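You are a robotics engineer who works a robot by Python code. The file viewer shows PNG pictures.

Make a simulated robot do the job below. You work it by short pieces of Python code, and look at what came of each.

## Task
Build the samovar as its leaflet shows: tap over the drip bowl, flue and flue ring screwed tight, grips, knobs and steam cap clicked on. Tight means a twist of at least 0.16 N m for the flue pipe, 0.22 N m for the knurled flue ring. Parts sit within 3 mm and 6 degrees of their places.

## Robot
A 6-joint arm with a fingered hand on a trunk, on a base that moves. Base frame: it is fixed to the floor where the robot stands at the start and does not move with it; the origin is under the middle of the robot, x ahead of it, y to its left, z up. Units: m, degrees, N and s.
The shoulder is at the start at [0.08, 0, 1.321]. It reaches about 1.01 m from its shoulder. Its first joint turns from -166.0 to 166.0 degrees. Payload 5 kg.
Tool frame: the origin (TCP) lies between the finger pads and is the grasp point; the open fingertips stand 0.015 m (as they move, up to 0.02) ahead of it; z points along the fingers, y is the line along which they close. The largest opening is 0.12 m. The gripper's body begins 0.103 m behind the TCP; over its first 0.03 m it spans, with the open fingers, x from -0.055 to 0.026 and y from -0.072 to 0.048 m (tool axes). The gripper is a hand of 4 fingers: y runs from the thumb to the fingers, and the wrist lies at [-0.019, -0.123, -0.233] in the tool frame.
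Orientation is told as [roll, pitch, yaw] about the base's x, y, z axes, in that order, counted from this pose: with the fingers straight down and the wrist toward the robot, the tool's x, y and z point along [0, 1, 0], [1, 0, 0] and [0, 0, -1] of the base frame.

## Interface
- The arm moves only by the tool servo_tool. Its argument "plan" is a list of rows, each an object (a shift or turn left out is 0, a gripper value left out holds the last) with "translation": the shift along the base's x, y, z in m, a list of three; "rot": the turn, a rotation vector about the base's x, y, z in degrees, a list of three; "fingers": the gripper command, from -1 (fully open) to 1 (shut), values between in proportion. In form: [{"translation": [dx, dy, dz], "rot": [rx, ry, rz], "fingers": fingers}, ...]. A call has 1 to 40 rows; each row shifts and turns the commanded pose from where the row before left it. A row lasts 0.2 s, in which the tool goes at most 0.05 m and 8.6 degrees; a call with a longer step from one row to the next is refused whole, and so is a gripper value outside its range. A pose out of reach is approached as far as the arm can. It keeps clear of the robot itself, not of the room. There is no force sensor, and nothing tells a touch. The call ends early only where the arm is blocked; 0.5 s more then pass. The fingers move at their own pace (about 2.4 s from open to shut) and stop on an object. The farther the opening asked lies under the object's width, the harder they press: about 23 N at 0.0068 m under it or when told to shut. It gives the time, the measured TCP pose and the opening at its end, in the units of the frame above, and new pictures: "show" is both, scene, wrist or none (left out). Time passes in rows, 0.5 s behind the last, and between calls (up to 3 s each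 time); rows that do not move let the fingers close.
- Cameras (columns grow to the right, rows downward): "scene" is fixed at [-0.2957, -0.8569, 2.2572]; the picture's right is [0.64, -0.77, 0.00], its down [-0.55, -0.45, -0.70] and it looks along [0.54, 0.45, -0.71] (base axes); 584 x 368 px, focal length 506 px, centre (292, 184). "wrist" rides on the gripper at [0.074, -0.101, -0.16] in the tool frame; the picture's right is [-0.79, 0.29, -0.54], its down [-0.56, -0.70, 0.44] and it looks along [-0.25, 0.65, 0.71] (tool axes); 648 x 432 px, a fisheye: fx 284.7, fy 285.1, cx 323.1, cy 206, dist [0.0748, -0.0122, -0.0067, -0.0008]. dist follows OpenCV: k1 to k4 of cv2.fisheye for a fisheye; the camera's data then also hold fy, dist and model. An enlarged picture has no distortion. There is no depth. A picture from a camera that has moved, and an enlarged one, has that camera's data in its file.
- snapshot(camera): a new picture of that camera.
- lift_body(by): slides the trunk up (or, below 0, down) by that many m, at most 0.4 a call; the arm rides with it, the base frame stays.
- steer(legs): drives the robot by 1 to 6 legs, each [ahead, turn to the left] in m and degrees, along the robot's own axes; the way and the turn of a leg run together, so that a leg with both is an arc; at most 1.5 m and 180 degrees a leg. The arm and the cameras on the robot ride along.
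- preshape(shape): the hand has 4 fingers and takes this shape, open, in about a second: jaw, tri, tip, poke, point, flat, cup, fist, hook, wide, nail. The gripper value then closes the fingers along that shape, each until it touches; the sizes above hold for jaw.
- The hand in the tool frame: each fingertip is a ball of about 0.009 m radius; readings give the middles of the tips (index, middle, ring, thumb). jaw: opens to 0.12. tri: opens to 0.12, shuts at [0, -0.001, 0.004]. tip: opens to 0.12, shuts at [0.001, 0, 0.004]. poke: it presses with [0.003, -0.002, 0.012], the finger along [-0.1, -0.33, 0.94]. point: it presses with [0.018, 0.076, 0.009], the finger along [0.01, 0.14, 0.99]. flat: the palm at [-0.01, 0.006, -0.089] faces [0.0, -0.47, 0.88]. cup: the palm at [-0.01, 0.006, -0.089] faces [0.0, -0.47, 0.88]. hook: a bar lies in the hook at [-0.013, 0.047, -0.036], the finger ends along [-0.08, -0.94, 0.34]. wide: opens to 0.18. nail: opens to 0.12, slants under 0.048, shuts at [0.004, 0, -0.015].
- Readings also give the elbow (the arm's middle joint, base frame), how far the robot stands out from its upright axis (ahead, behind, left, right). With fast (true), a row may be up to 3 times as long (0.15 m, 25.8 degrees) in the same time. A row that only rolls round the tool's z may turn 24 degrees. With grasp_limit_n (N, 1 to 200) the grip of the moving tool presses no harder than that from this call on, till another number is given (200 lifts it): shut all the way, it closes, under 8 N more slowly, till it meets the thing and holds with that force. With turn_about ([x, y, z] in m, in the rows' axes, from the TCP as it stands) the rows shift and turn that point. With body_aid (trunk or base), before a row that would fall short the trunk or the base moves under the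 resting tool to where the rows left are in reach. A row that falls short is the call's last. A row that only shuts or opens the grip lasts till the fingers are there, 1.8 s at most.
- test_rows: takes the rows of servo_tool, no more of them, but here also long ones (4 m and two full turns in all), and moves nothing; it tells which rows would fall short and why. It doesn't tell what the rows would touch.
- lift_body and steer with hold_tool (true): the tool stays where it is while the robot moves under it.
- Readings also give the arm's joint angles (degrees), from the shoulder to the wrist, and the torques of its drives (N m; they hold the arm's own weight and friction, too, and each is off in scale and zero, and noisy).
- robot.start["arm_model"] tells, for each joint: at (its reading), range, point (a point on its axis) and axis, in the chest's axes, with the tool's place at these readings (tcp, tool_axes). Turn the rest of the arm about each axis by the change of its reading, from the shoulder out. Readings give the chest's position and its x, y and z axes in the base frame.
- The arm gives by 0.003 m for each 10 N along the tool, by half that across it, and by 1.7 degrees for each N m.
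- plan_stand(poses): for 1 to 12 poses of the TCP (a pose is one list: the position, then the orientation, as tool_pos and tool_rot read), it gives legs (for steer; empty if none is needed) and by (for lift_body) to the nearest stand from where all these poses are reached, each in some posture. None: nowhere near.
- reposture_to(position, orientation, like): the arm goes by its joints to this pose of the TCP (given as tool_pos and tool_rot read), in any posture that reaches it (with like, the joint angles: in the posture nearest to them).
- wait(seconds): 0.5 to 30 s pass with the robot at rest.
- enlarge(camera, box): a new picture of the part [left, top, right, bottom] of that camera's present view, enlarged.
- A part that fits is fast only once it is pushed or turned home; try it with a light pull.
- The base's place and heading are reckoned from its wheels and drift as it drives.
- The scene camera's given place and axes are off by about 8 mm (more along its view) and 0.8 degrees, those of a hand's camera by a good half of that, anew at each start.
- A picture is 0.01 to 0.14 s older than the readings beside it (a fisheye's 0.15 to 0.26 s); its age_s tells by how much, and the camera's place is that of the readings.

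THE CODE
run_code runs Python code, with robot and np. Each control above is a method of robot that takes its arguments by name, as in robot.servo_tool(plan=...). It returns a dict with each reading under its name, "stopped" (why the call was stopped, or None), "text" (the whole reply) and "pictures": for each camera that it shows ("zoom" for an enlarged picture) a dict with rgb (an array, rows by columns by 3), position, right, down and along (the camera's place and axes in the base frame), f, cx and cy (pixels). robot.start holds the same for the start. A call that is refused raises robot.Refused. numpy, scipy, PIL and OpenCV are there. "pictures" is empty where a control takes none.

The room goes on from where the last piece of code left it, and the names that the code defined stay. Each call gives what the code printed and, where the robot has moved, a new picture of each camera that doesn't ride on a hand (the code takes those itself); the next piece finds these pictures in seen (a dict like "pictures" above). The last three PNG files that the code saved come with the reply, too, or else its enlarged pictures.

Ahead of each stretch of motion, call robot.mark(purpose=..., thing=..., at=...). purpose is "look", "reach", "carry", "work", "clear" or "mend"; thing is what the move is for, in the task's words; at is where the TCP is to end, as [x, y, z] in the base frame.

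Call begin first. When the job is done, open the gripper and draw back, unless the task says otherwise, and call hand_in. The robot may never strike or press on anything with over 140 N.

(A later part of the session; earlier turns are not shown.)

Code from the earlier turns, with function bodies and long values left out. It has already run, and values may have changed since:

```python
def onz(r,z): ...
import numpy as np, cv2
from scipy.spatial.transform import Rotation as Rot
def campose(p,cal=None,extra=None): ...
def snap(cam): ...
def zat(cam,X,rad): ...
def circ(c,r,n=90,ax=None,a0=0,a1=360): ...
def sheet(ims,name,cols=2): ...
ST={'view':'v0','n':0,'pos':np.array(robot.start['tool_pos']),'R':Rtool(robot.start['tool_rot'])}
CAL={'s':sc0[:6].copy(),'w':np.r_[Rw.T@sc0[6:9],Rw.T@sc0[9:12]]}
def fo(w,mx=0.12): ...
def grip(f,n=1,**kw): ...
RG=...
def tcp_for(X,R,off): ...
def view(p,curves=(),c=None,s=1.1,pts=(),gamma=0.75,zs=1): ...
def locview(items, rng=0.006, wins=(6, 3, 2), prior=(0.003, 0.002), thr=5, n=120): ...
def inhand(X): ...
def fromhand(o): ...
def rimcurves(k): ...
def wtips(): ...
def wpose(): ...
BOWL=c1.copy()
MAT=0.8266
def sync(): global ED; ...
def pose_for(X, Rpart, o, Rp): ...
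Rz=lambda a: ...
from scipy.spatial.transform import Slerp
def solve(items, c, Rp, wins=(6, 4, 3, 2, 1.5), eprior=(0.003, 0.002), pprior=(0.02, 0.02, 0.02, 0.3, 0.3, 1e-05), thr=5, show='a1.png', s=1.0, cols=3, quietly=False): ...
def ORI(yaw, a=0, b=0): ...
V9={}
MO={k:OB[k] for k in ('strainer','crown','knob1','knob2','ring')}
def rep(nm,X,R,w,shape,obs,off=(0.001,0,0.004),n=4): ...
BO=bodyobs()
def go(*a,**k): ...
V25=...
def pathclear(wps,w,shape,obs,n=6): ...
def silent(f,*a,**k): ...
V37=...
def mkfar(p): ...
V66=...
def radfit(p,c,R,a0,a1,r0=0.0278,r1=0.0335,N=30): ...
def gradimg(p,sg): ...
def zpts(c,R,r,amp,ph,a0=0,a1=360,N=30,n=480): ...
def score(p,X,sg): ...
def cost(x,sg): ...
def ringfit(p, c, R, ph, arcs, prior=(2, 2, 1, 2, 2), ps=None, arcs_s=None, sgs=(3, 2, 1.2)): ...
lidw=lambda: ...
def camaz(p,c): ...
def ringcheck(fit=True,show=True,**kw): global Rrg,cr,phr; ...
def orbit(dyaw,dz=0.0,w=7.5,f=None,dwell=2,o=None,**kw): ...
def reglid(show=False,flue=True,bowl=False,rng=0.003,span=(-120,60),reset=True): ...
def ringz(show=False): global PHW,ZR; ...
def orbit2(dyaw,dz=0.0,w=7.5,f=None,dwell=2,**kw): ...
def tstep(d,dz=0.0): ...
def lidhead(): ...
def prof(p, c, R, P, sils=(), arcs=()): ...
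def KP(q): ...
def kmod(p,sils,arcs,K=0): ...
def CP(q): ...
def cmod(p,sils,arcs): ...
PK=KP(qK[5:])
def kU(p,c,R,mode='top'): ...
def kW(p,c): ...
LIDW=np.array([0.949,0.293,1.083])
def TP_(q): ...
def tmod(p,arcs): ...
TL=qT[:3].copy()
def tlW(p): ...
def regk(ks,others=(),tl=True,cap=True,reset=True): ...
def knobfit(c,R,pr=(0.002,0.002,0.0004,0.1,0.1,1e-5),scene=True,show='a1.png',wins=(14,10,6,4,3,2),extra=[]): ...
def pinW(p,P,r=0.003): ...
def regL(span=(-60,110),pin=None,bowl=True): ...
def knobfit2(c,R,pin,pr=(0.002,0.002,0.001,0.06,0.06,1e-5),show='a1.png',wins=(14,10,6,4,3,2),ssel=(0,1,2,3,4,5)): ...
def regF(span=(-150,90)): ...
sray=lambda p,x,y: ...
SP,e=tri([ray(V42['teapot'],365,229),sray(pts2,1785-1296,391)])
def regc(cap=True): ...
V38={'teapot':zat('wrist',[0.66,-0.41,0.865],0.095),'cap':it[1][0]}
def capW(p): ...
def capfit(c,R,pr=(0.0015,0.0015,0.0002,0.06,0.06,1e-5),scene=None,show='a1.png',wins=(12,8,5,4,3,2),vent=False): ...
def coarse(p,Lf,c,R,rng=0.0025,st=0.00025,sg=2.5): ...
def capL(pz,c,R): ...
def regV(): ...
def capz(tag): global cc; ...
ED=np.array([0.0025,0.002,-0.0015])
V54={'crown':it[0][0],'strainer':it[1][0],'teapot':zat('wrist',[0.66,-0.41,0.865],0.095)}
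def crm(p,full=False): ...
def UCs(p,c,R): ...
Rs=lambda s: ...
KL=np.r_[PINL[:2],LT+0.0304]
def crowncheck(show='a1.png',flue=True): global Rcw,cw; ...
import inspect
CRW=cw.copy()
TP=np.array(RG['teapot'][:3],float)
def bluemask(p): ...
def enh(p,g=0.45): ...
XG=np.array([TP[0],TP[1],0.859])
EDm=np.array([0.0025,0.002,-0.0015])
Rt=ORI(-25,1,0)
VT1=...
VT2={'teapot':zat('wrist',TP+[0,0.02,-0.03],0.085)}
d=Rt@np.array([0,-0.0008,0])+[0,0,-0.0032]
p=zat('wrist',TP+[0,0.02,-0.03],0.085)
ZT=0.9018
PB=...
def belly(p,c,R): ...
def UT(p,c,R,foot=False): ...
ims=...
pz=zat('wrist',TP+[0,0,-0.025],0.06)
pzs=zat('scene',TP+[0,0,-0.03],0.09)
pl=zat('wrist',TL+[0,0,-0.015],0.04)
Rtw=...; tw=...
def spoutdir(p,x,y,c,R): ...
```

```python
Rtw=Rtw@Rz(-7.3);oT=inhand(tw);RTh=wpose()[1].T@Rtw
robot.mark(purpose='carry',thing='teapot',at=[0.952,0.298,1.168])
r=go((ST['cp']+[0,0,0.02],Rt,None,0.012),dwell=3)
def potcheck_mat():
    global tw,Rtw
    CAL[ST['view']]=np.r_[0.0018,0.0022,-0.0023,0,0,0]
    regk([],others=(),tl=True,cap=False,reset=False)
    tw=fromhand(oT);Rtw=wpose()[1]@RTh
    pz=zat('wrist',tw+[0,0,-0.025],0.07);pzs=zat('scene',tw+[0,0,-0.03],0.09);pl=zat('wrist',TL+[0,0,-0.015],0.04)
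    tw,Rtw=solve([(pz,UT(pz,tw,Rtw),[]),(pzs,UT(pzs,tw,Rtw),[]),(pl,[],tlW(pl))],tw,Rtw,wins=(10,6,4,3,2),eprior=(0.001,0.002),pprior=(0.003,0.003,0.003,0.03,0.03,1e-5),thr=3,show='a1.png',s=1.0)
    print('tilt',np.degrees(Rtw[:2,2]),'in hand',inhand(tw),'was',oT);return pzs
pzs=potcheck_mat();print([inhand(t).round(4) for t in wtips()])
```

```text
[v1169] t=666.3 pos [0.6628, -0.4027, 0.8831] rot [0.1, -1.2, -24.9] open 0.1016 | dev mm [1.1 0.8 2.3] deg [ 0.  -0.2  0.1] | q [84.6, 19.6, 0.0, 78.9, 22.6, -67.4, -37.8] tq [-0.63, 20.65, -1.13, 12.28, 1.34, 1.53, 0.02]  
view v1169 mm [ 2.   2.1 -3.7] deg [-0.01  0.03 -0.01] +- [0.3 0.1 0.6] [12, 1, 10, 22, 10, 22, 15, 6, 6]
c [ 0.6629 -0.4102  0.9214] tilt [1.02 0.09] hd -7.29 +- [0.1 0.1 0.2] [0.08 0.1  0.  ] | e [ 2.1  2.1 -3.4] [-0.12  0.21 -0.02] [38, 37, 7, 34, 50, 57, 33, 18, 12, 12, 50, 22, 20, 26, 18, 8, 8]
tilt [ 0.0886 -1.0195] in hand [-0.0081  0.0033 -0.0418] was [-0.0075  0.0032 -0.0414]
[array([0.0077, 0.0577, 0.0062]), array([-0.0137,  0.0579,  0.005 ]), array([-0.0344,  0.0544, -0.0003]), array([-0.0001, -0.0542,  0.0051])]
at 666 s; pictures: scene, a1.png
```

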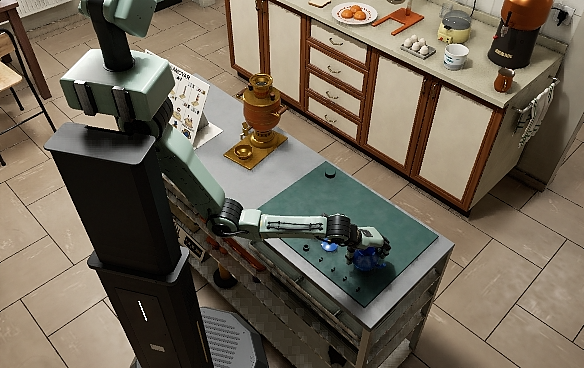

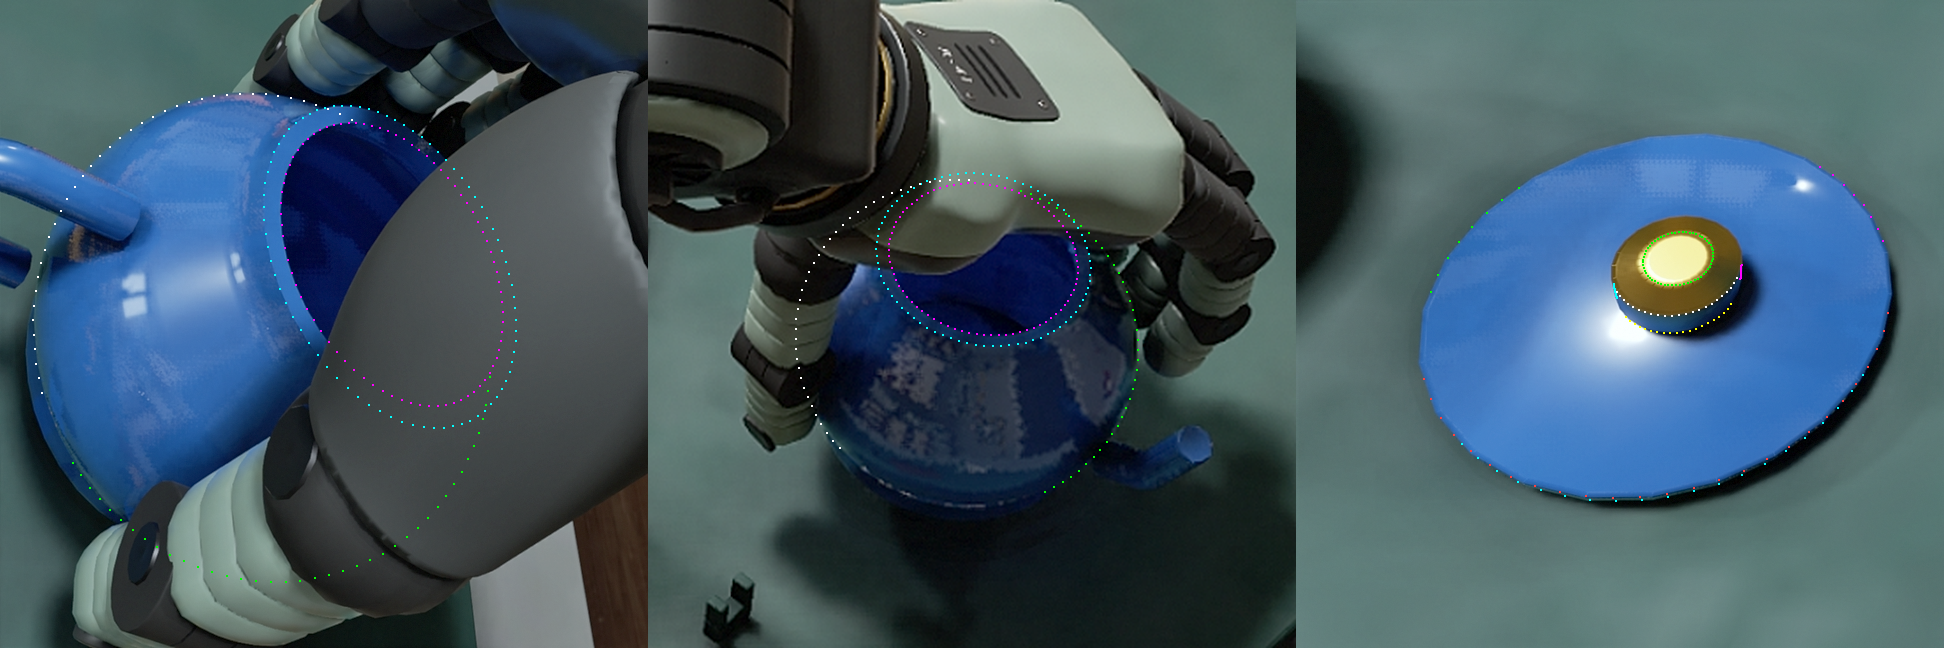

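```python
oT=inhand(tw);RTh=wpose()[1].T@Rtw;sync()
HT=ZT-MAT;TGT=np.array([CRW[0],CRW[1],1.1311+HT]);print(TGT)
dED=np.array([0.002,0.0046,-0.001])-ED
Pf,Rf=pose_for(TGT+[0,0,0.018],Rz(2.0),oT,RTh);Pf=Pf-dED
sl=Slerp([0,1],Rot.from_matrix([ST['cR'],Rf]))
WP=[(ST['cp']+[0.005,0.01,0.09],sl(0.1).as_matrix(),None),(np.array([0.75,-0.22,1.12]),sl(0.45).as_matrix(),None),(np.array([0.87,0.07,1.205]),sl(0.85).as_matrix(),None),(Pf+[-0.008,-0.03,0.02],Rf,None),(Pf,Rf,None,0.012)]
pathclear(WP,0.1,'jaw',BO)
r=go(*WP,v=0.035,dwell=3)
sheet([view(snap('wrist'),s=1.4),view(zat('scene',CRW+[0,0,0.03],0.1),s=1.3)],'a1.png')
```

```text
ED [ 2.4  1.7 -1.3]
[0.9493 0.2925 1.2063]
[ 0.667 -0.394  0.971] (('cam', 'f-1-1110'), 542) q6 -81 q4 81 err 0.0
[ 0.75 -0.22  1.12] (('cam', 'f-1-1110'), 420) q6 -104 q4 99 err 0.0
[0.87  0.07  1.205] (('index', 'knobR'), 185) q6 -113 q4 116 err 0.0
[0.939 0.266 1.203] (('thumb', 'crown'), 53) q6 -112 q4 93 err 0.0
[0.947 0.296 1.183] (('thumb', 'crown'), 33) q6 -104 q4 88 err 0.0
[v1170] t=673.1 pos [0.9476, 0.2964, 1.1862] rot [-0.8, -1.4, -15.6] open 0.1025 | dev mm [0.3 0.7 2.9] deg [0.1 0.1 0.1] | q [0.9, 44.8, 0.0, 88.4, -24.3, -101.1, 27.4] tq [-0.54, 26.72, -1.64, 10.37, -0.77, 2.01, -0.07]
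at 673 s; pictures: scene, a1.png
```

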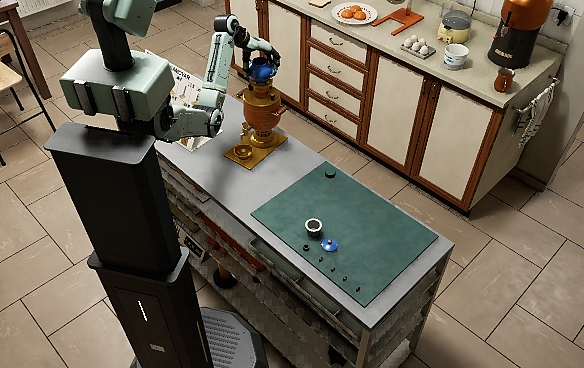

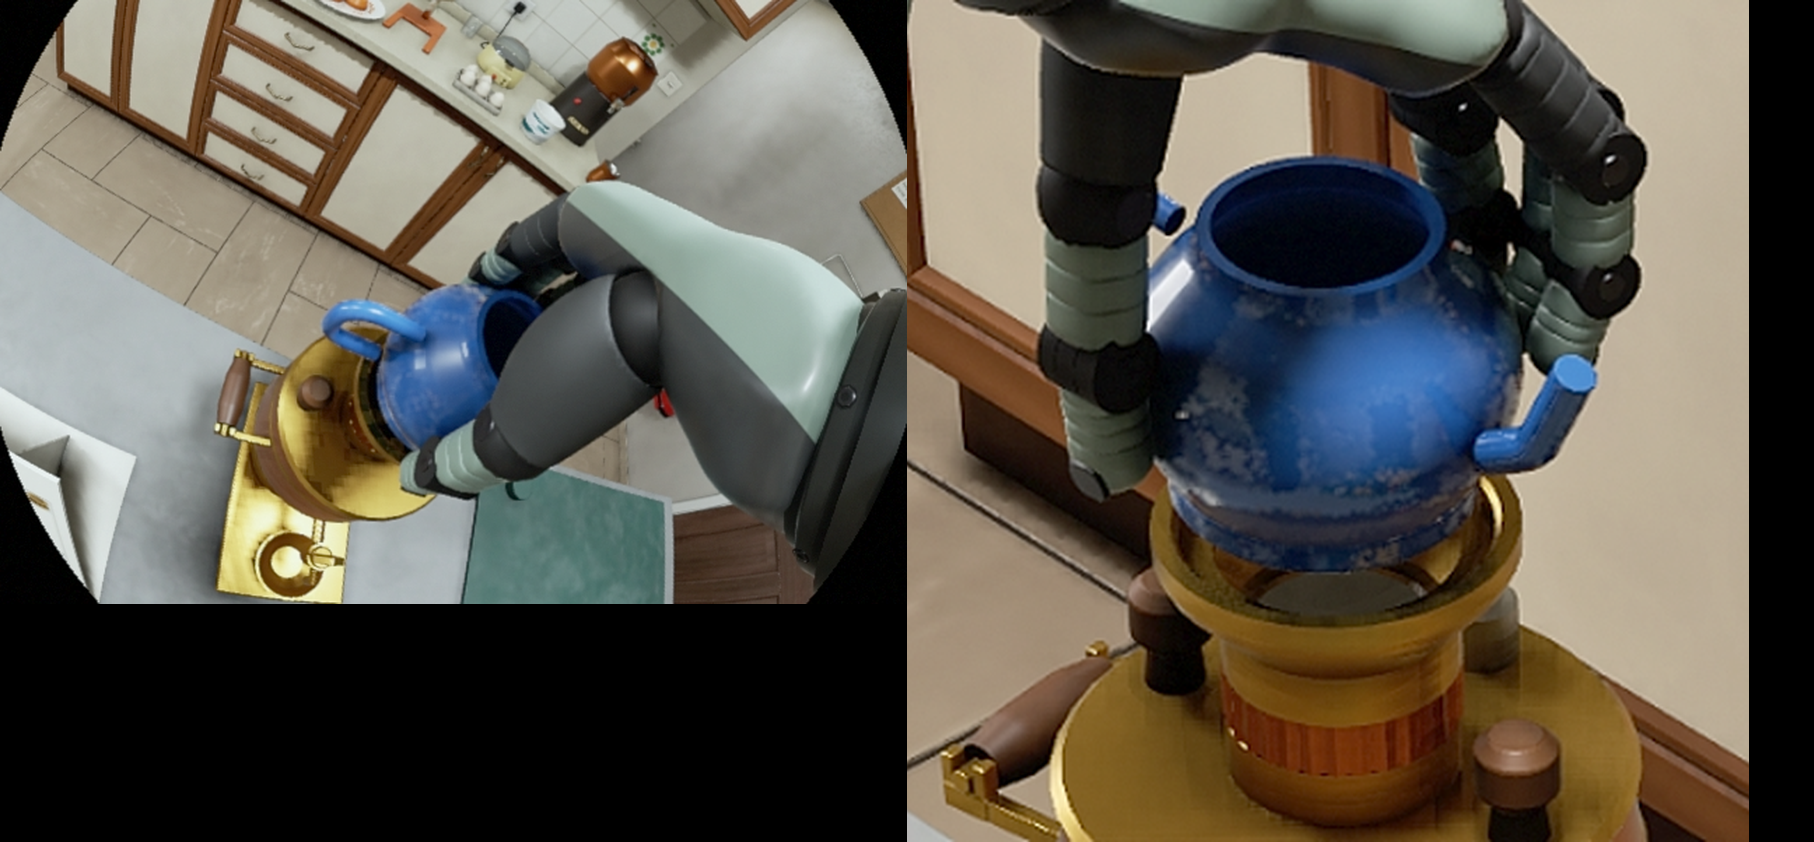

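```python
def regS(e0=None):
    CAL[ST['view']]=np.r_[0.0015,0.004,-0.0035,0,0,0] if e0 is None else e0
    pL=zat('wrist',LIDW+[0,0,-0.015],0.09);a=camaz(pL,LIDW)
    fixed=[(pL,[circ(LIDW+[0,0,-0.0151],0.0721,160,a0=a-70,a1=a+70),circ(LIDW+[0,0,-0.0182],0.0751,120,a0=a-70,a1=a+70)])]
    pk=zat('wrist',KL+[0,0,-0.01],0.025);fixed.append((pk,[KL+u for u in prof(pk,KL,np.eye(3),PK,[(1,2)],[(0,0,359),(2,-70,70)])]))
    fixed.append((zat('wrist',BOWL,0.055),[circ(BOWL,0.037,80,a0=30,a1=260)]))
    silent(locview,fixed,rng=0.003);return fixed
def potcheck(foot=True):
    global tw,Rtw
    fixed=regS()
    tw=fromhand(oT);Rtw=wpose()[1]@RTh
    pz=zat('wrist',tw+[0,0,-0.035],0.075);pzs=zat('scene',tw+[0,0,-0.045],0.085)
    tw,Rtw=solve([(pz,UT(pz,tw,Rtw),[]),(pzs,UT(pzs,tw,Rtw,foot),[])]+[(p,[],c) for p,c in fixed],tw,Rtw,wins=(12,8,5,3,2),eprior=(0.002,0.002),pprior=(0.003,0.003,0.003,0.04,0.04,1e-5),thr=3,show='a1.png',s=0.9,cols=3,quietly=True)
    b=tw-Rtw[:,2]*HT;print('foot-crown top',((b-CRW)*1e3).round(1),'rim',tw.round(4),'tilt',np.degrees(Rtw[:2,2]).round(2),'in hand',inhand(tw),'ED',((wpose()[0]-ST['cp'])*1e3).round(1));return b,pzs
b,pzs=potcheck()
```

```text
foot-crown top [-1.5  1.7  9.7] rim [0.9476 0.2916 1.223 ] tilt [-0.16 -1.94] in hand [-0.0097  0.0037 -0.0408] ED [ 0.3  5.5 -1.4]
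at 673 s; pictures: a1.png
```

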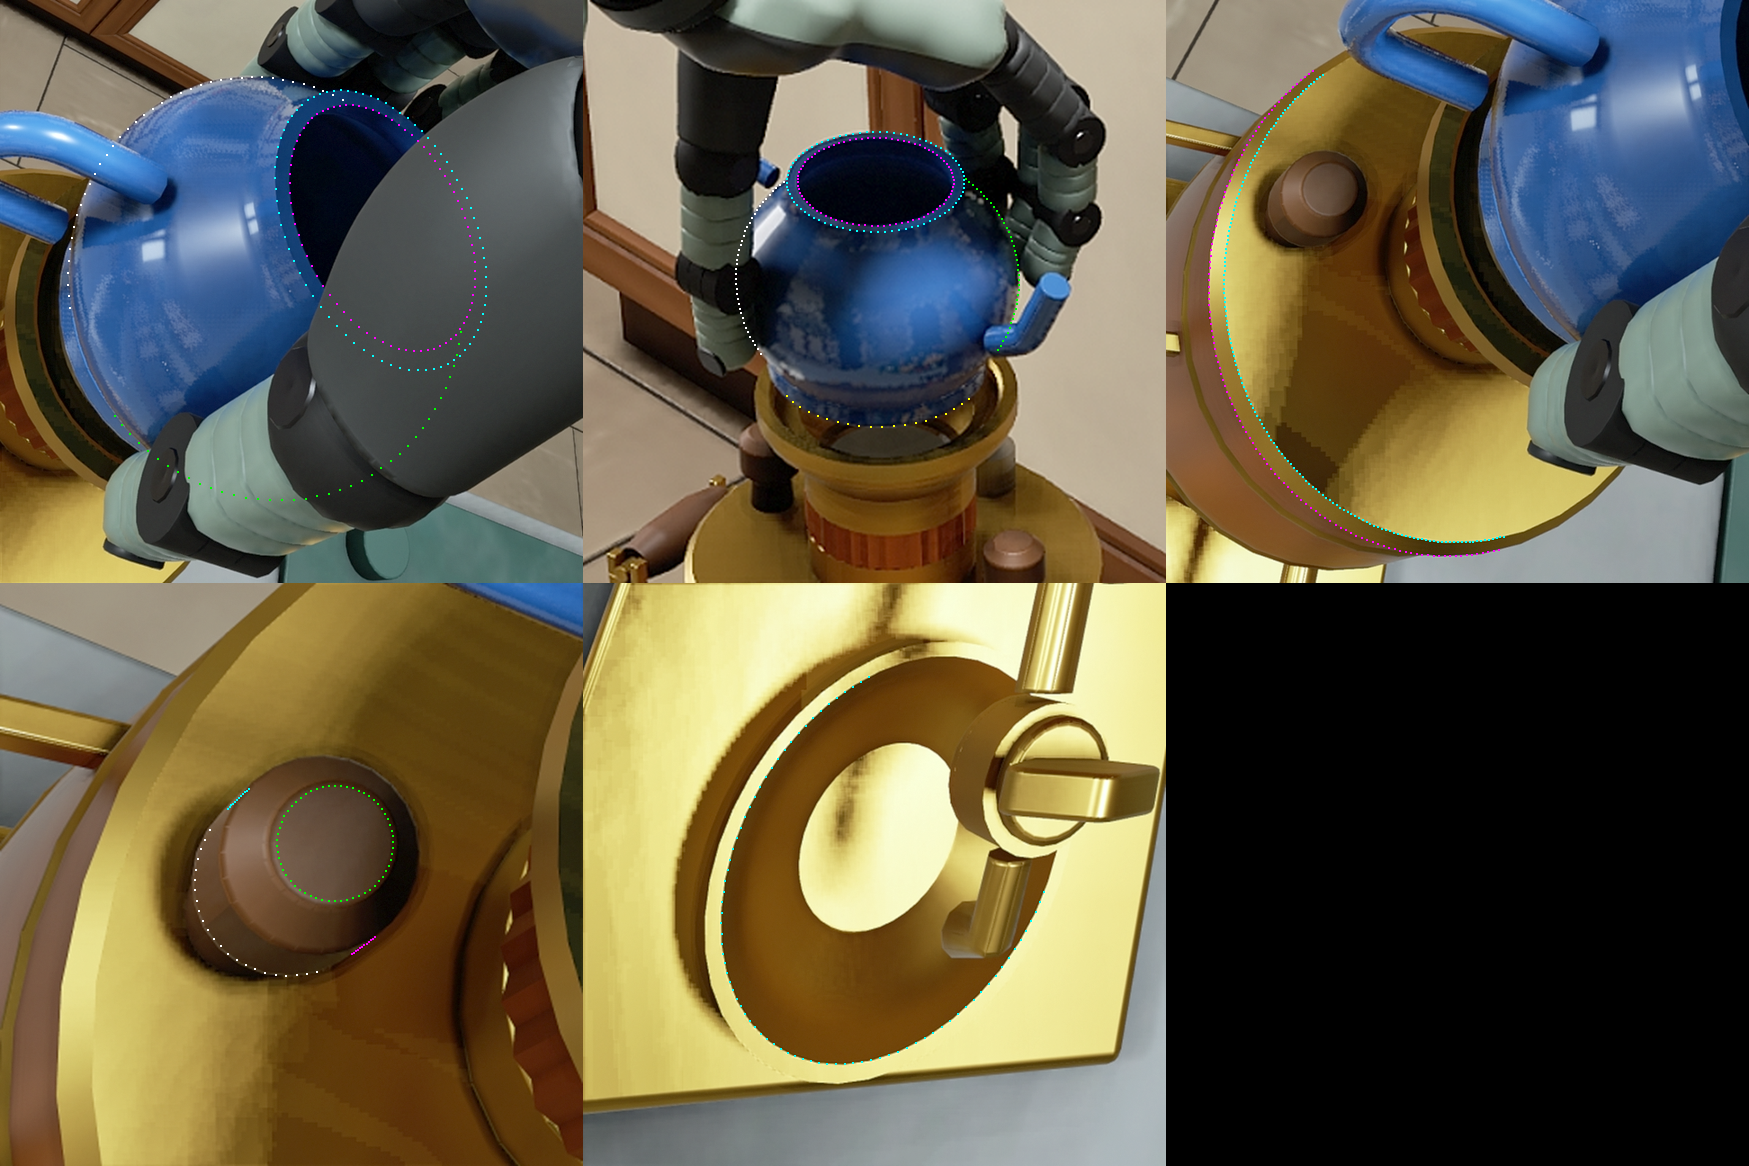

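```python
hd,rr_=spoutdir(pzs,(1053-583)/0.9,286/0.9,tw,Rtw);print(hd,rr_)
hd0=np.degrees(np.arctan2(Rtw[1,0],Rtw[0,0]));print(hd0)
if abs(hd-hd0)<5:
    Rtw=Rz(hd-hd0)@Rtw
    oT=inhand(tw);RTh=wpose()[1].T@Rtw
    P1,R1=pose_for(TGT+[0,0,0.010],Rz(2.0),oT,RTh)
    print(P1-ST['cp'])
    r=go((P1+[0,0,0.003],R1,None,0.01),(P1,R1,None,0.01),dwell=3)
    b,pzs=potcheck()
```

```text
1.7220398846069855 0.07677904075925256
2.098327228645627
[ 0.0016 -0.0005 -0.007 ]
[v1171] t=674.5 pos [0.9501, 0.2952, 1.178] rot [-2.8, -2.1, -15.6] open 0.1022 | dev mm [1.2 0.  1.7] deg [-0.1 -0.2 -0.2] | q [0.4, 44.8, 0.0, 86.9, -26.2, -100.0, 27.0] tq [-0.95, 26.13, -2.22, 11.86, -0.72, 1.71, 0.02]  
foot-crown top [2.  0.3 2.7] rim [0.9509 0.2929 1.216 ] tilt [-0.29  0.09] in hand [-0.0097  0.0036 -0.0408] ED [ 2.1  5.7 -1.7]
at 675 s; pictures: scene, a1.png
```

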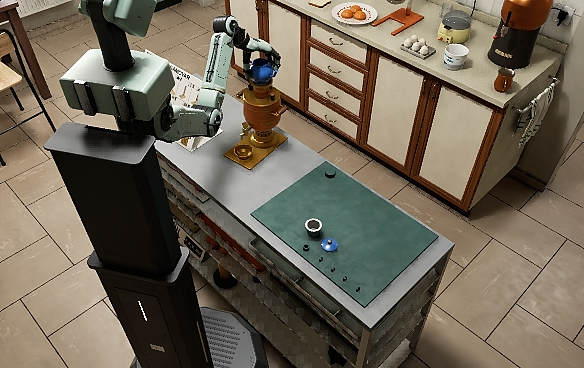

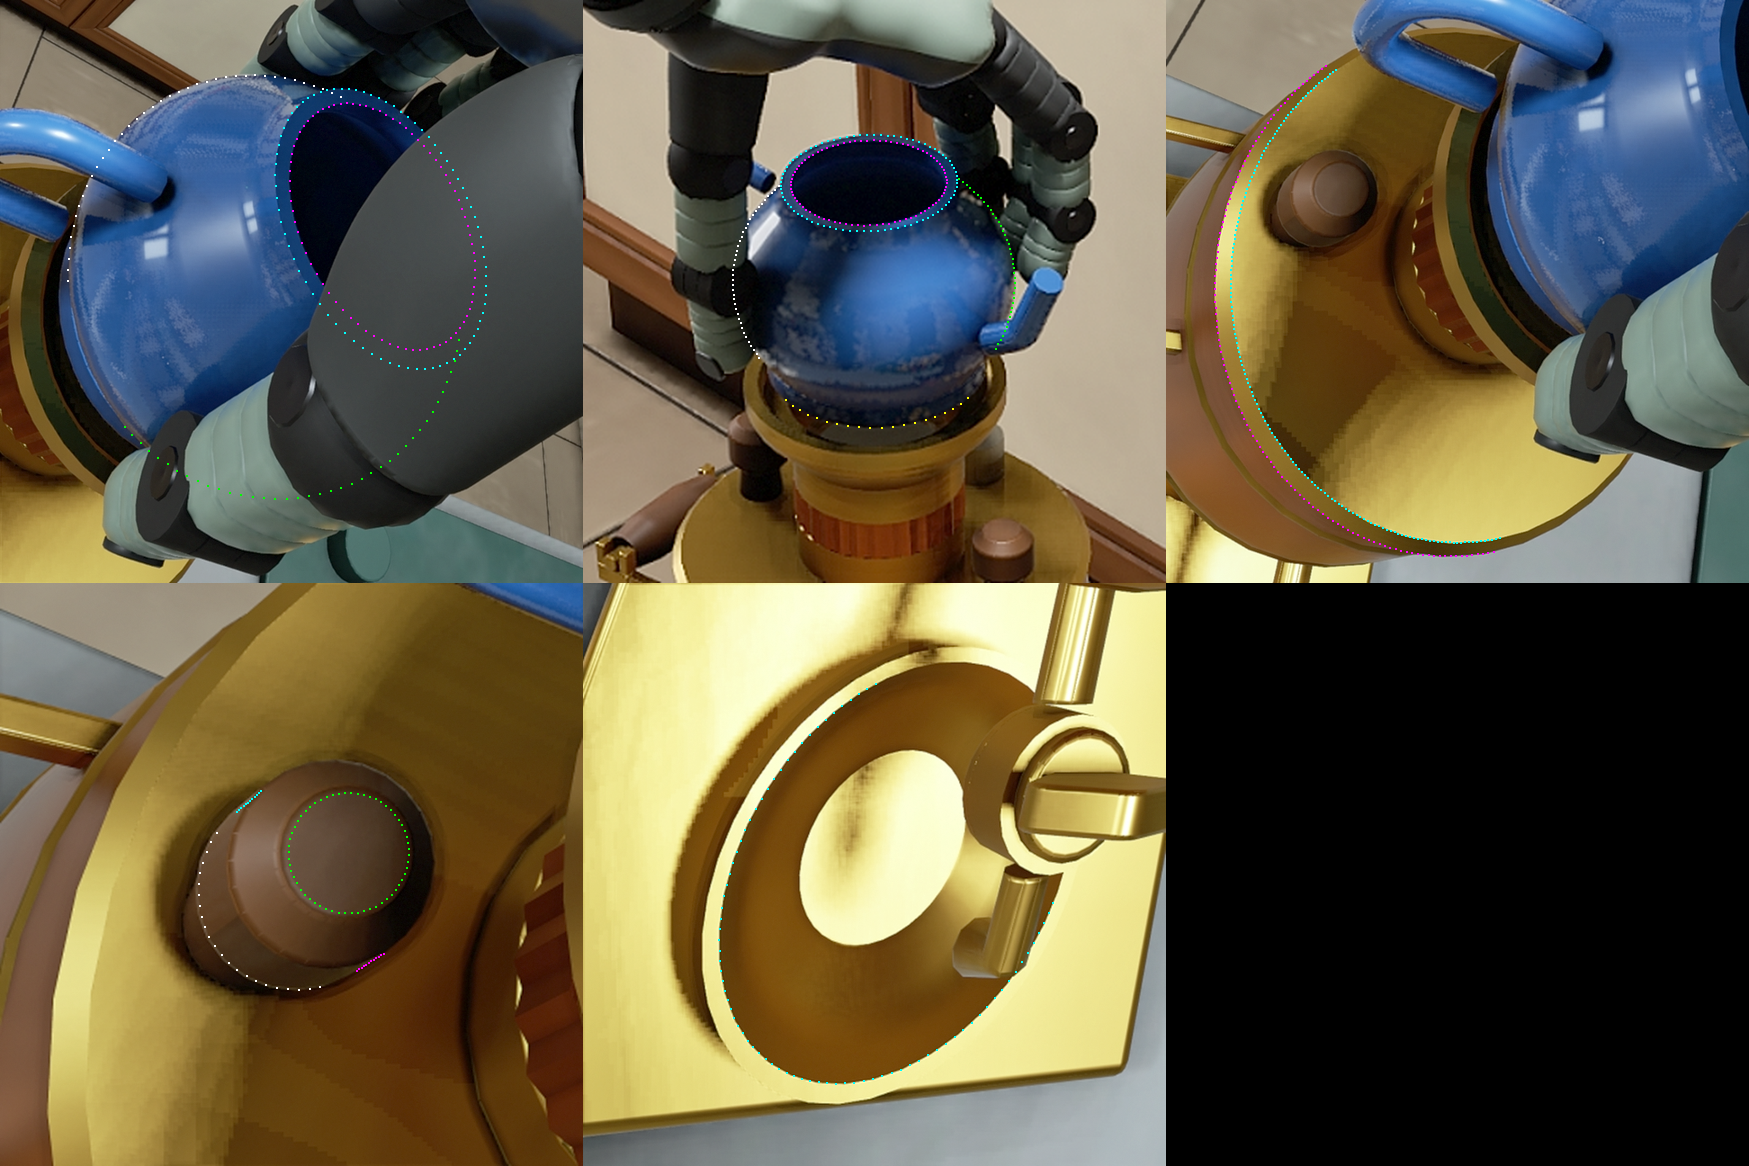

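```python
P0=ST['cp'].copy()
r=go((P0+[-0.0018,-0.0003,-0.0015],ST['cR'],None,0.005),(P0+[-0.0018,-0.0003,-0.0112],ST['cR'],None,0.003),dwell=3)
b,pzs=potcheck(foot=False)
```

```text
[v1172] t=676.4 pos [0.9482, 0.2937, 1.1677] rot [-2.8, -2.1, -15.6] open 0.1022 | dev mm [ 1.1 -1.2  2.6] deg [-0.1 -0.2 -0.2] | q [0.3, 43.7, 0.0, 87.1, -26.2, -99.2, 27.4] tq [-0.96, 25.41, -1.06, 11.4, -0.78, 1.81, 0.08]  
foot-crown top [-0.5 -0.5 -7.8] rim [0.9484 0.292  1.2054] tilt [-0.32 -0.04] in hand [-0.0095  0.0035 -0.0408] ED [ 1.4  4.9 -1. ]
at 676 s; pictures: scene, a1.png
```

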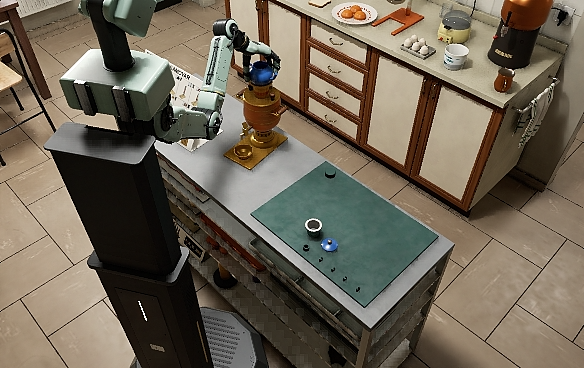

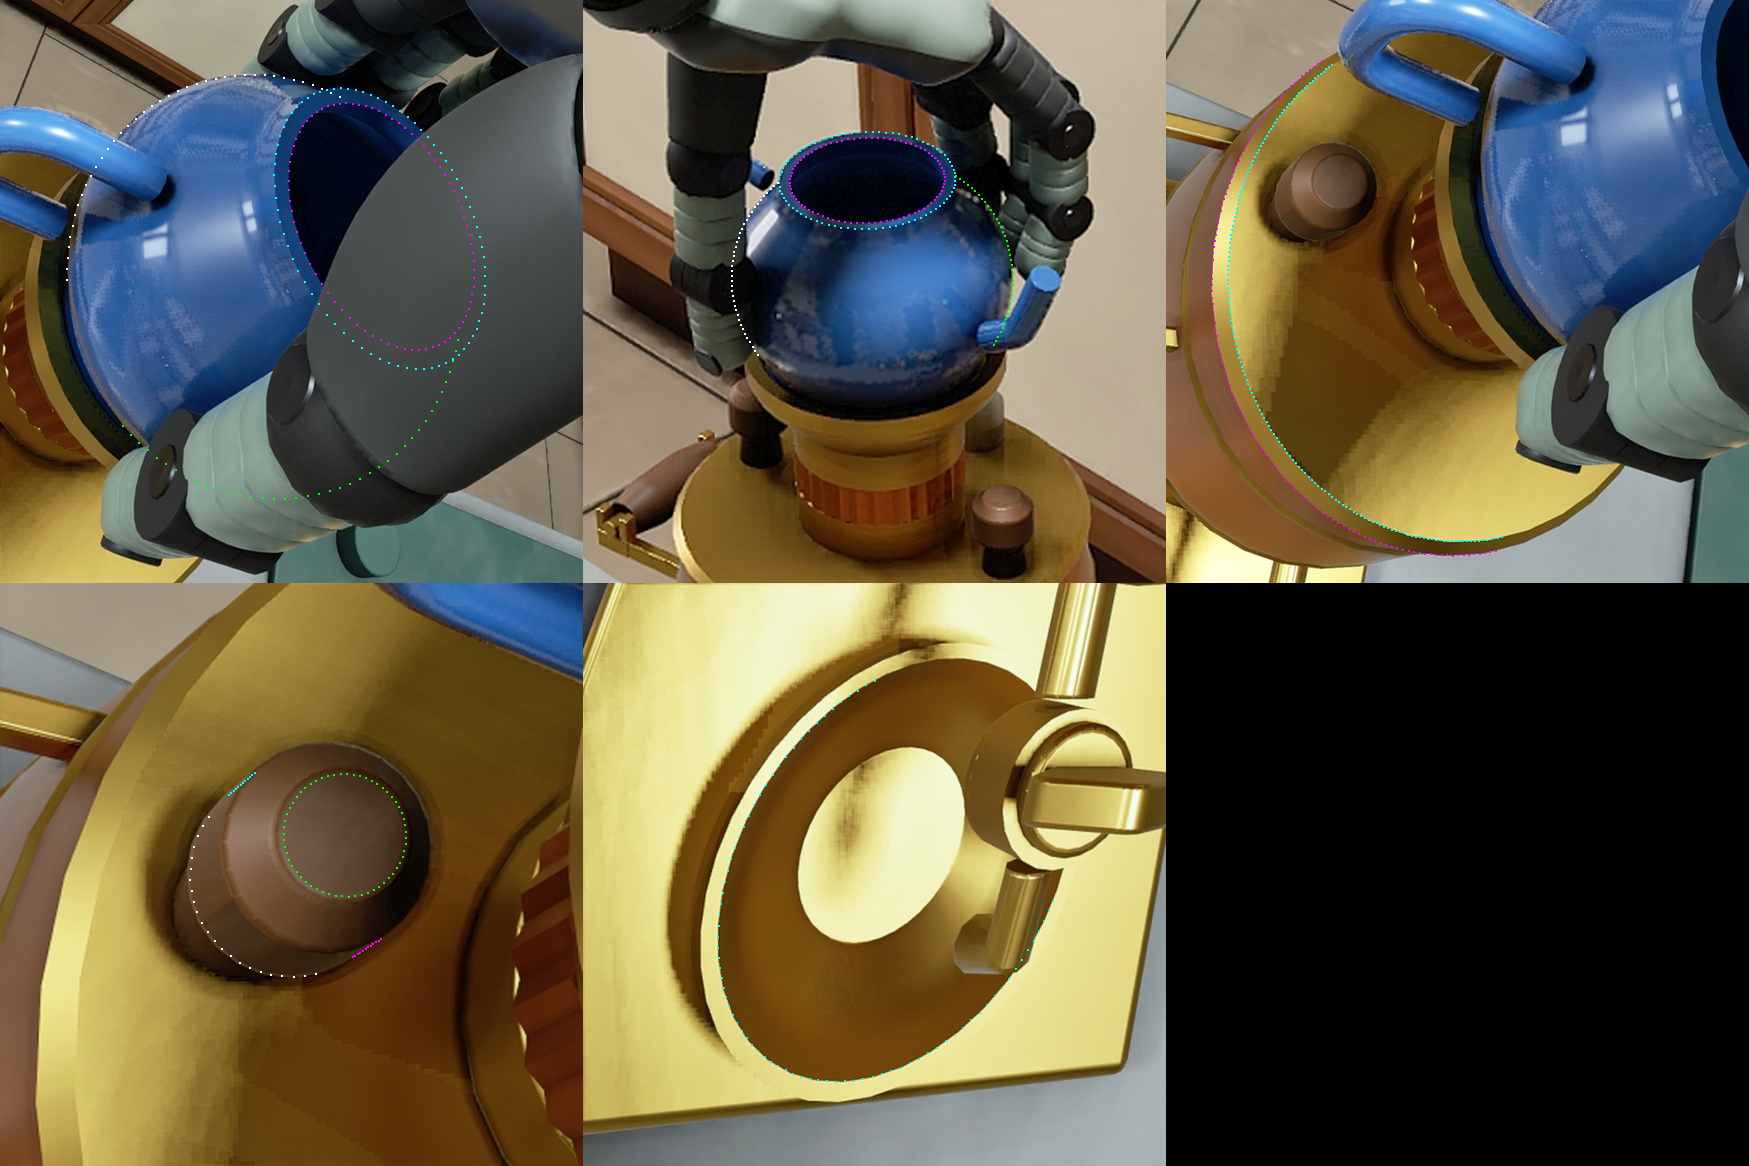

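```python
r=go((ST['cp']+[0.0003,0.0002,-0.0016],ST['cR'],None,0.003),dwell=2)
b,pzs=potcheck(foot=False)
```

```text
[v1173] t=677.5 pos [0.9486, 0.2939, 1.1673] rot [-2.8, -2.0, -15.6] open 0.1022 | dev mm [ 1.2 -1.2  3.8] deg [-0.  -0.1 -0.2] | q [0.4, 43.7, 0.0, 86.9, -26.1, -99.1, 27.5] tq [-0.36, 25.56, -1.1, 10.38, -0.66, 1.61, 0.08]  
foot-crown top [-0.2 -0.4 -8. ] rim [0.949  0.2922 1.2053] tilt [-0.09  0.03] in hand [-0.0094  0.0035 -0.0411] ED [1.7 4.8 0.1]
at 678 s; pictures: scene, a1.png
```

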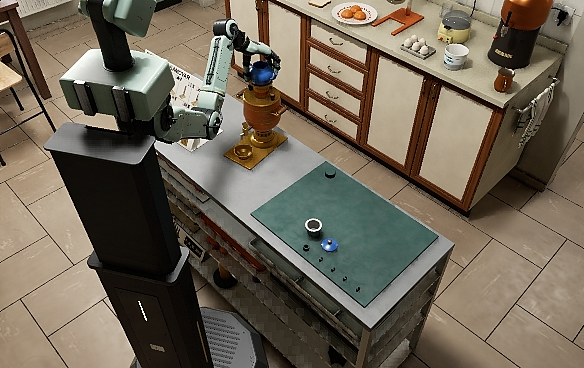

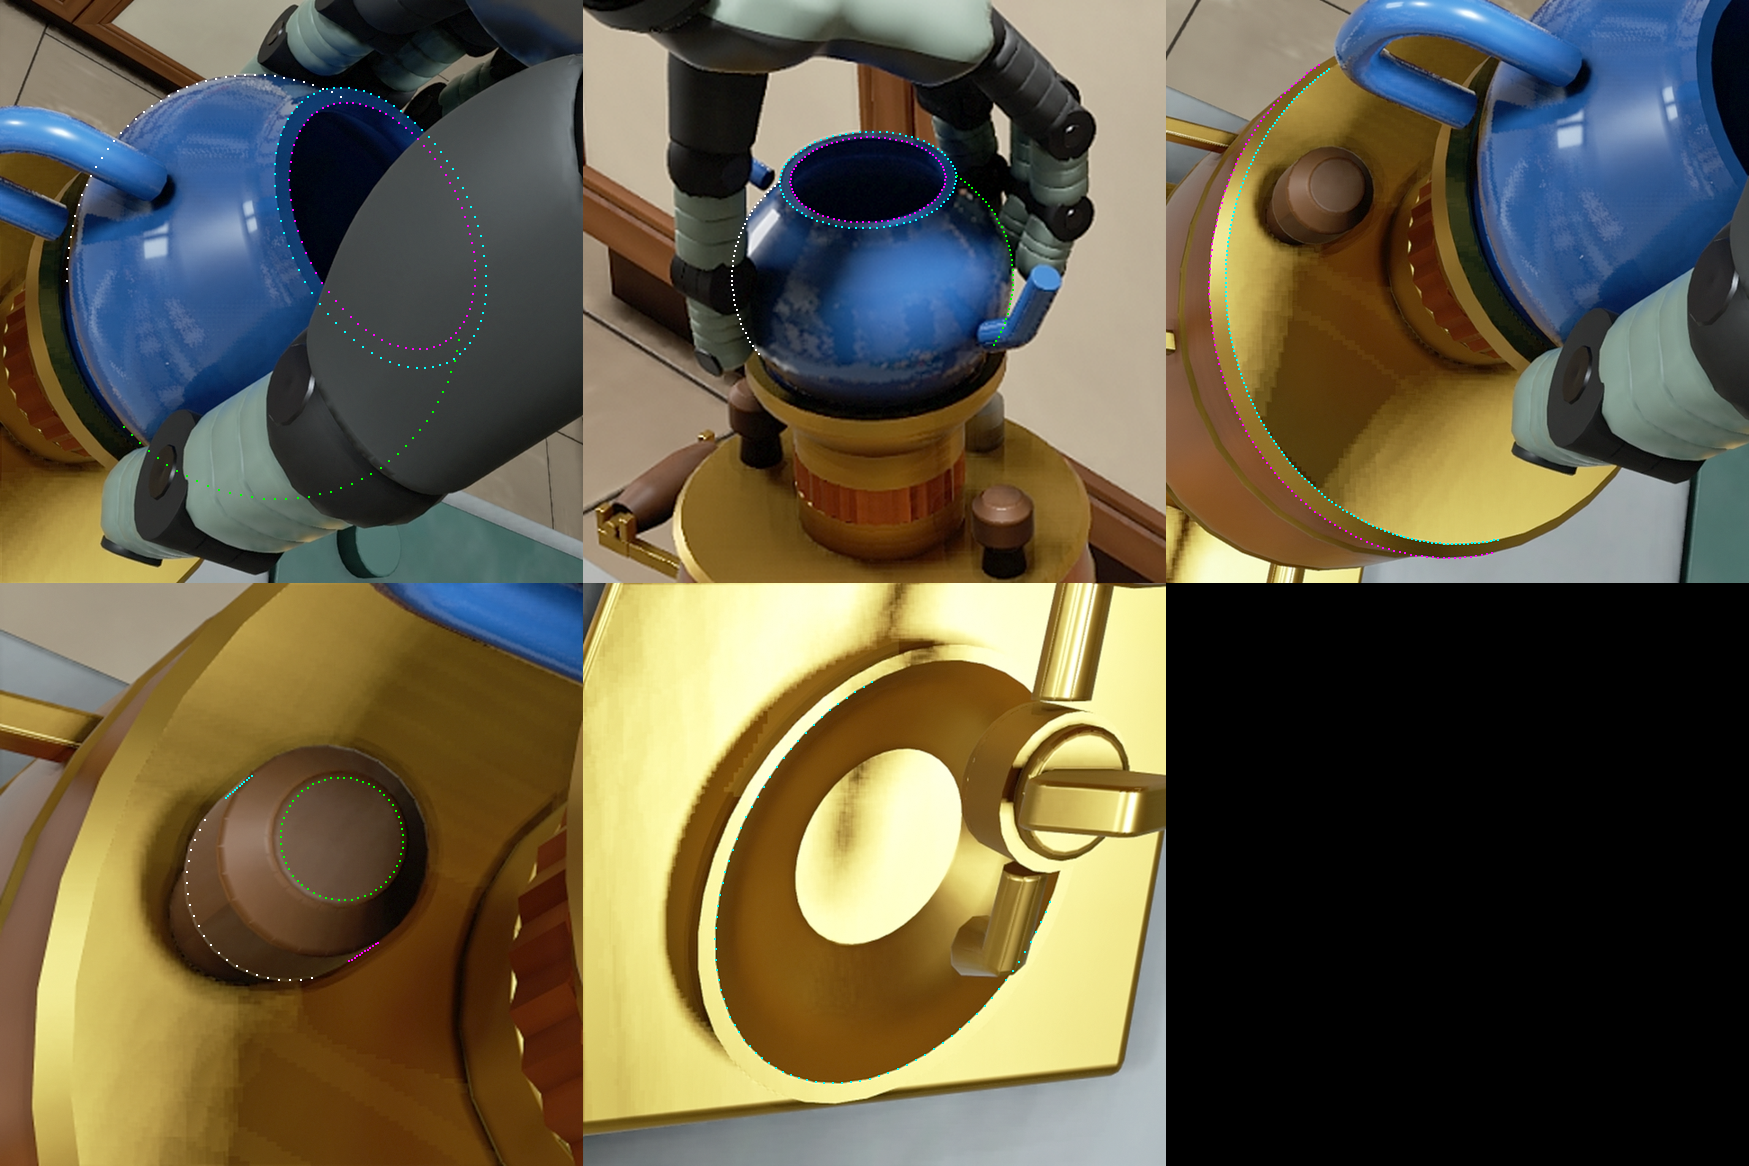

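```python
POT=tw.copy();print(spoutdir(pzs,(1047-583)/0.9,277/0.9,tw,Rtw))
SR=np.array(RG['strainer'][:3],float)
PS=[(0,0.030),(0,0.0234),(-0.007,0.030),(-0.008,0.0255),(-0.044,0.0225),(-0.0464,0.021)]
def US(p,c,R): return prof(p,c,R,PS,[(0,2),(3,4)],[(0,0,359),(1,0,359),(2,-75,75),(4,-75,75)])
pics=[V['strainer'] for V in (V9,V25,V37,V54,V66)]+[zat('scene',SR+[0,0,-0.02],0.045)]
sheet([view(p,[SR+u for u in US(p,SR,np.eye(3))],s=1.0,gamma=0.6) for p in pics],'a1.png',cols=3)
```

```text
(np.float64(2.2565478871614175), np.float64(0.07715961821674588))
at 678 s; pictures: a1.png
```

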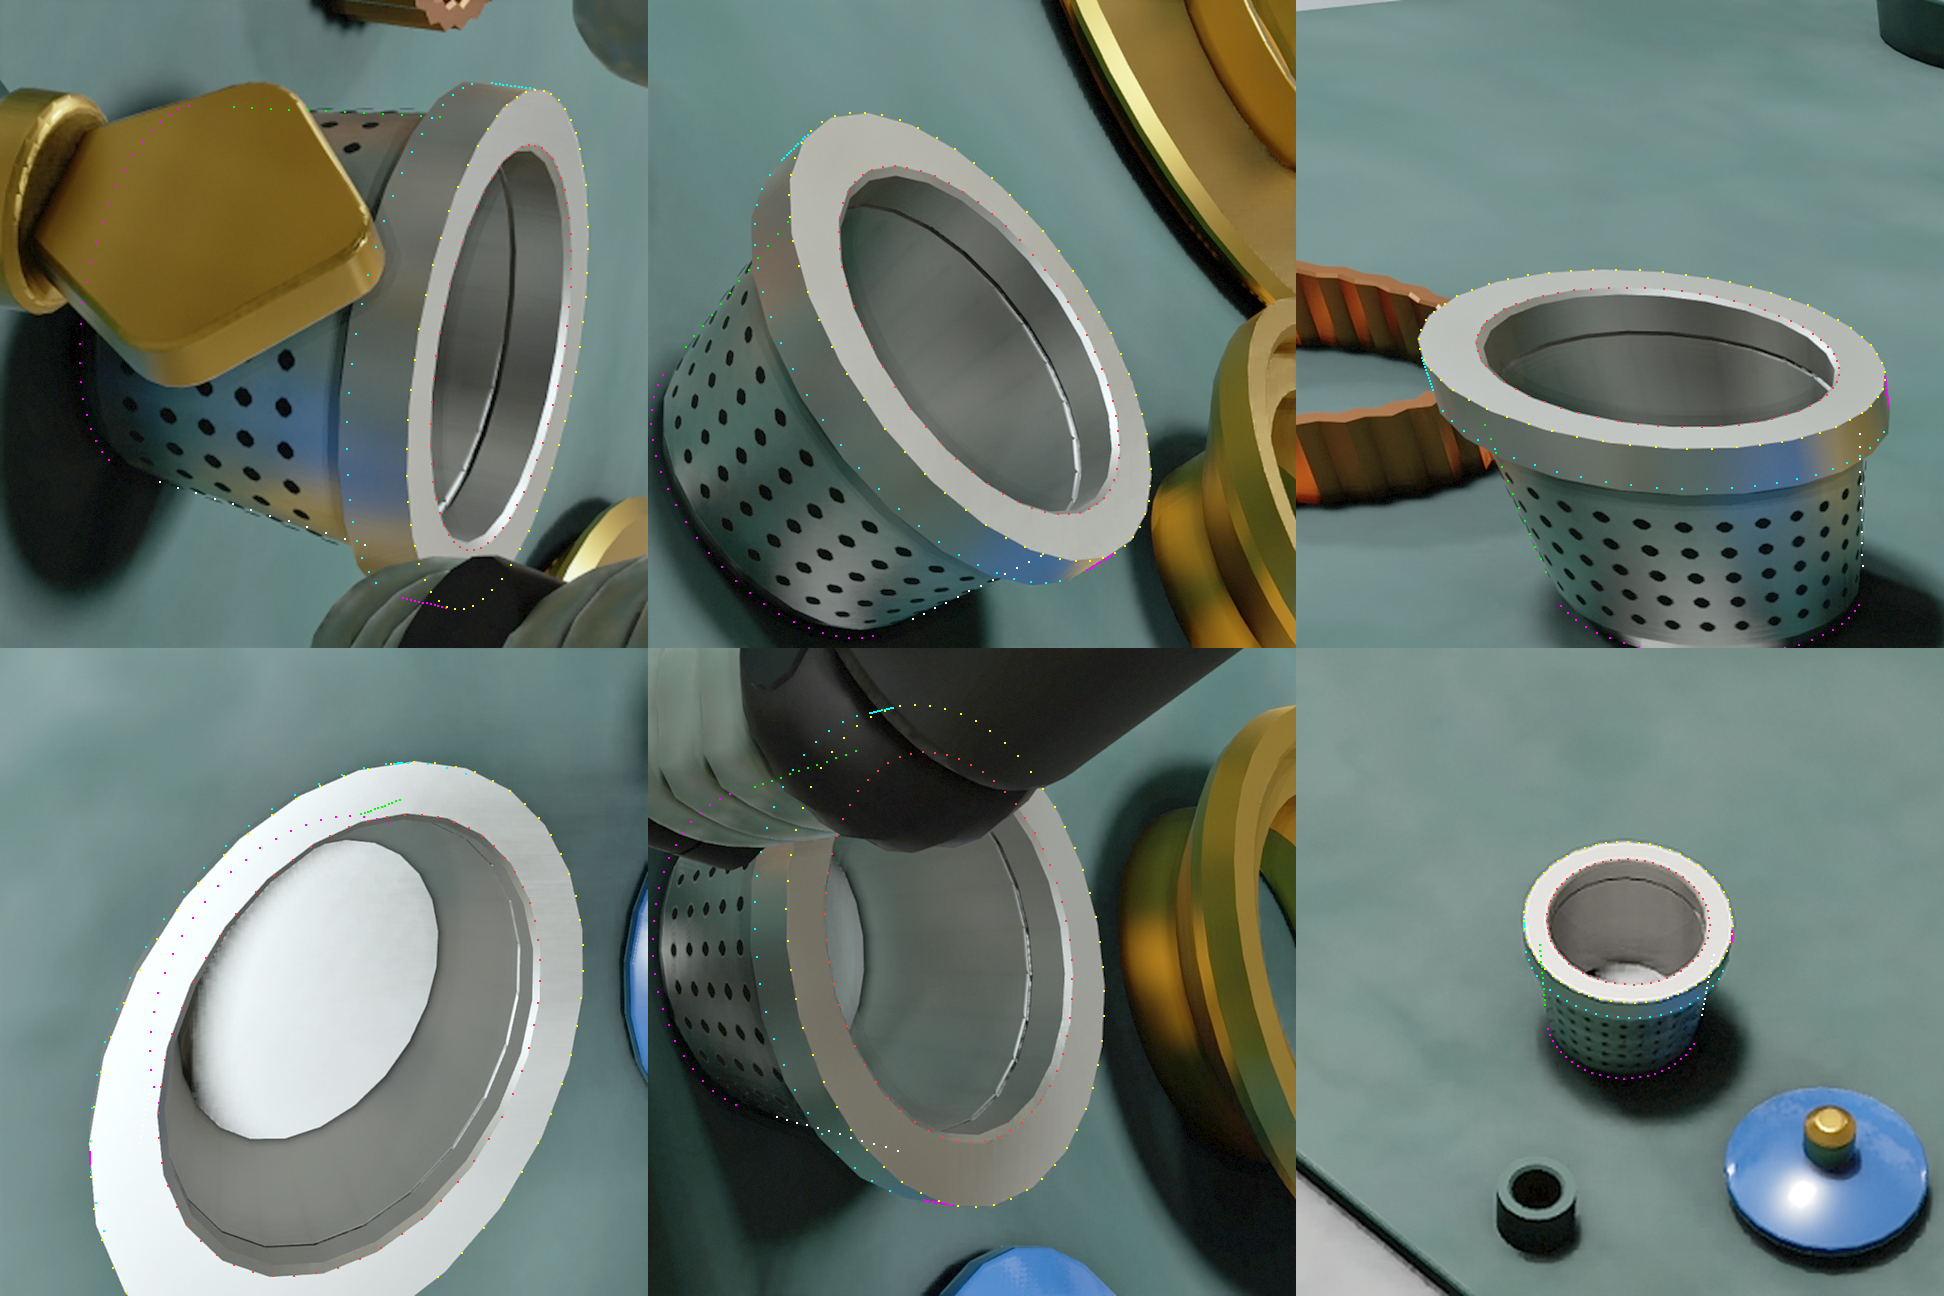

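```python
PS=[(0,0.030),(0,0.0234),(-0.008,0.030),(-0.009,0.0252),(-0.0415,0.0222),(-0.0464,0.021)]
for k in [k for k in MO if k.startswith('tp') or k.startswith('th') or k.startswith('spout')]:
    cx,cy,r_,z0,z1=MO.pop(k);v=Rz(9.3)@np.array([cx-TP[0],cy-TP[1],0]);dz=POT[2]-ZT
    BO[k]=(POT[0]+v[0],POT[1]+v[1],r_,z0+dz,z1+dz)
Rs=ORI(-42,1,0);OFFS=np.array([0,-0.0005,0.0])
PGs=tcp_for(SR+[0,0,0.0003],Rs,OFFS)
rep('strainer',SR,Rs,0.076,'tri',MO,off=OFFS,n=6)
rep('seat',POT+[0,0,0.008],Rs,0.076,'tri',BO,off=OFFS,n=6)
up=ST['cp']+[0.001,0,0.075]
WP=[(up,ST['cR'],-1),(np.array([0.87,0.15,1.235]),ORI(-25,1,0),-1),(np.array([0.70,-0.13,1.02]),ORI(-40,1,0),-1),(PGs-EDm+[0,0,0.05],Rs,-1)]
pathclear(WP,0.113,'jaw',{**BO,**MO})
```

```text
strainer [ 0.669 -0.189  0.873] [ 60.  -5.   0. 108.  -5. -66.   7.] 0.0 [(('thumb', 'strainer'), 7), (('index', 'strainer'), 10), (('middle', 'strainer'), 10), (('middle', 'tlid'), 28), (('ring', 'strainer'), 31), (('index', 'mat'), 33)]
seat [0.949 0.292 1.213] [  -2.   52.    0.   78.  -38. -110.   49.] 0.0 [(('thumb', 'tp6'), 6), (('thumb', 'tp5'), 7), (('index', 'tp6'), 8), (('middle', 'tp6'), 8), (('index', 'tp5'), 8), (('middle', 'tp5'), 8)]
[0.948 0.295 1.239] (('thumb', 'tp1'), 8) q6 -106 q4 87 err 0.0
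[0.87  0.15  1.235] (('index', 'spout'), 28) q6 -115 q4 94 err 0.0123
[ 0.7  -0.13  1.02] (('index', 'spout'), 135) q6 -115 q4 121 err 0.0065
[ 0.667 -0.191  0.925] (('thumb', 'strainer'), 49) q6 -88 q4 116 err 0.0
at 678 s; pictures: none, as the robot has not moved
```

```python
WP=[(up,ST['cR'],-1),(np.array([0.93,0.15,1.235]),ORI(-25,1,0),-1),(np.array([0.84,-0.05,1.11]),ORI(-34,1,0),-1),(np.array([0.70,-0.17,0.975]),ORI(-41,1,0),-1),(PGs-EDm+[0,0,0.05],Rs,-1)]
pathclear(WP,0.113,'jaw',{**BO,**MO})
```

```text
[0.948 0.295 1.239] (('thumb', 'tp1'), 8) q6 -106 q4 87 err 0.0
[0.93  0.15  1.235] (('thumb', 'tp6'), 33) q6 -112 q4 91 err 0.0
[ 0.84 -0.05  1.11] (('thumb', 'spout'), 105) q6 -111 q4 106 err 0.0
[ 0.7   -0.17   0.975] (('thumb', 'strainer'), 94) q6 -100 q4 118 err 0.0
[ 0.667 -0.191  0.925] (('thumb', 'strainer'), 49) q6 -82 q4 116 err 0.0
at 678 s; pictures: none, as the robot has not moved
```

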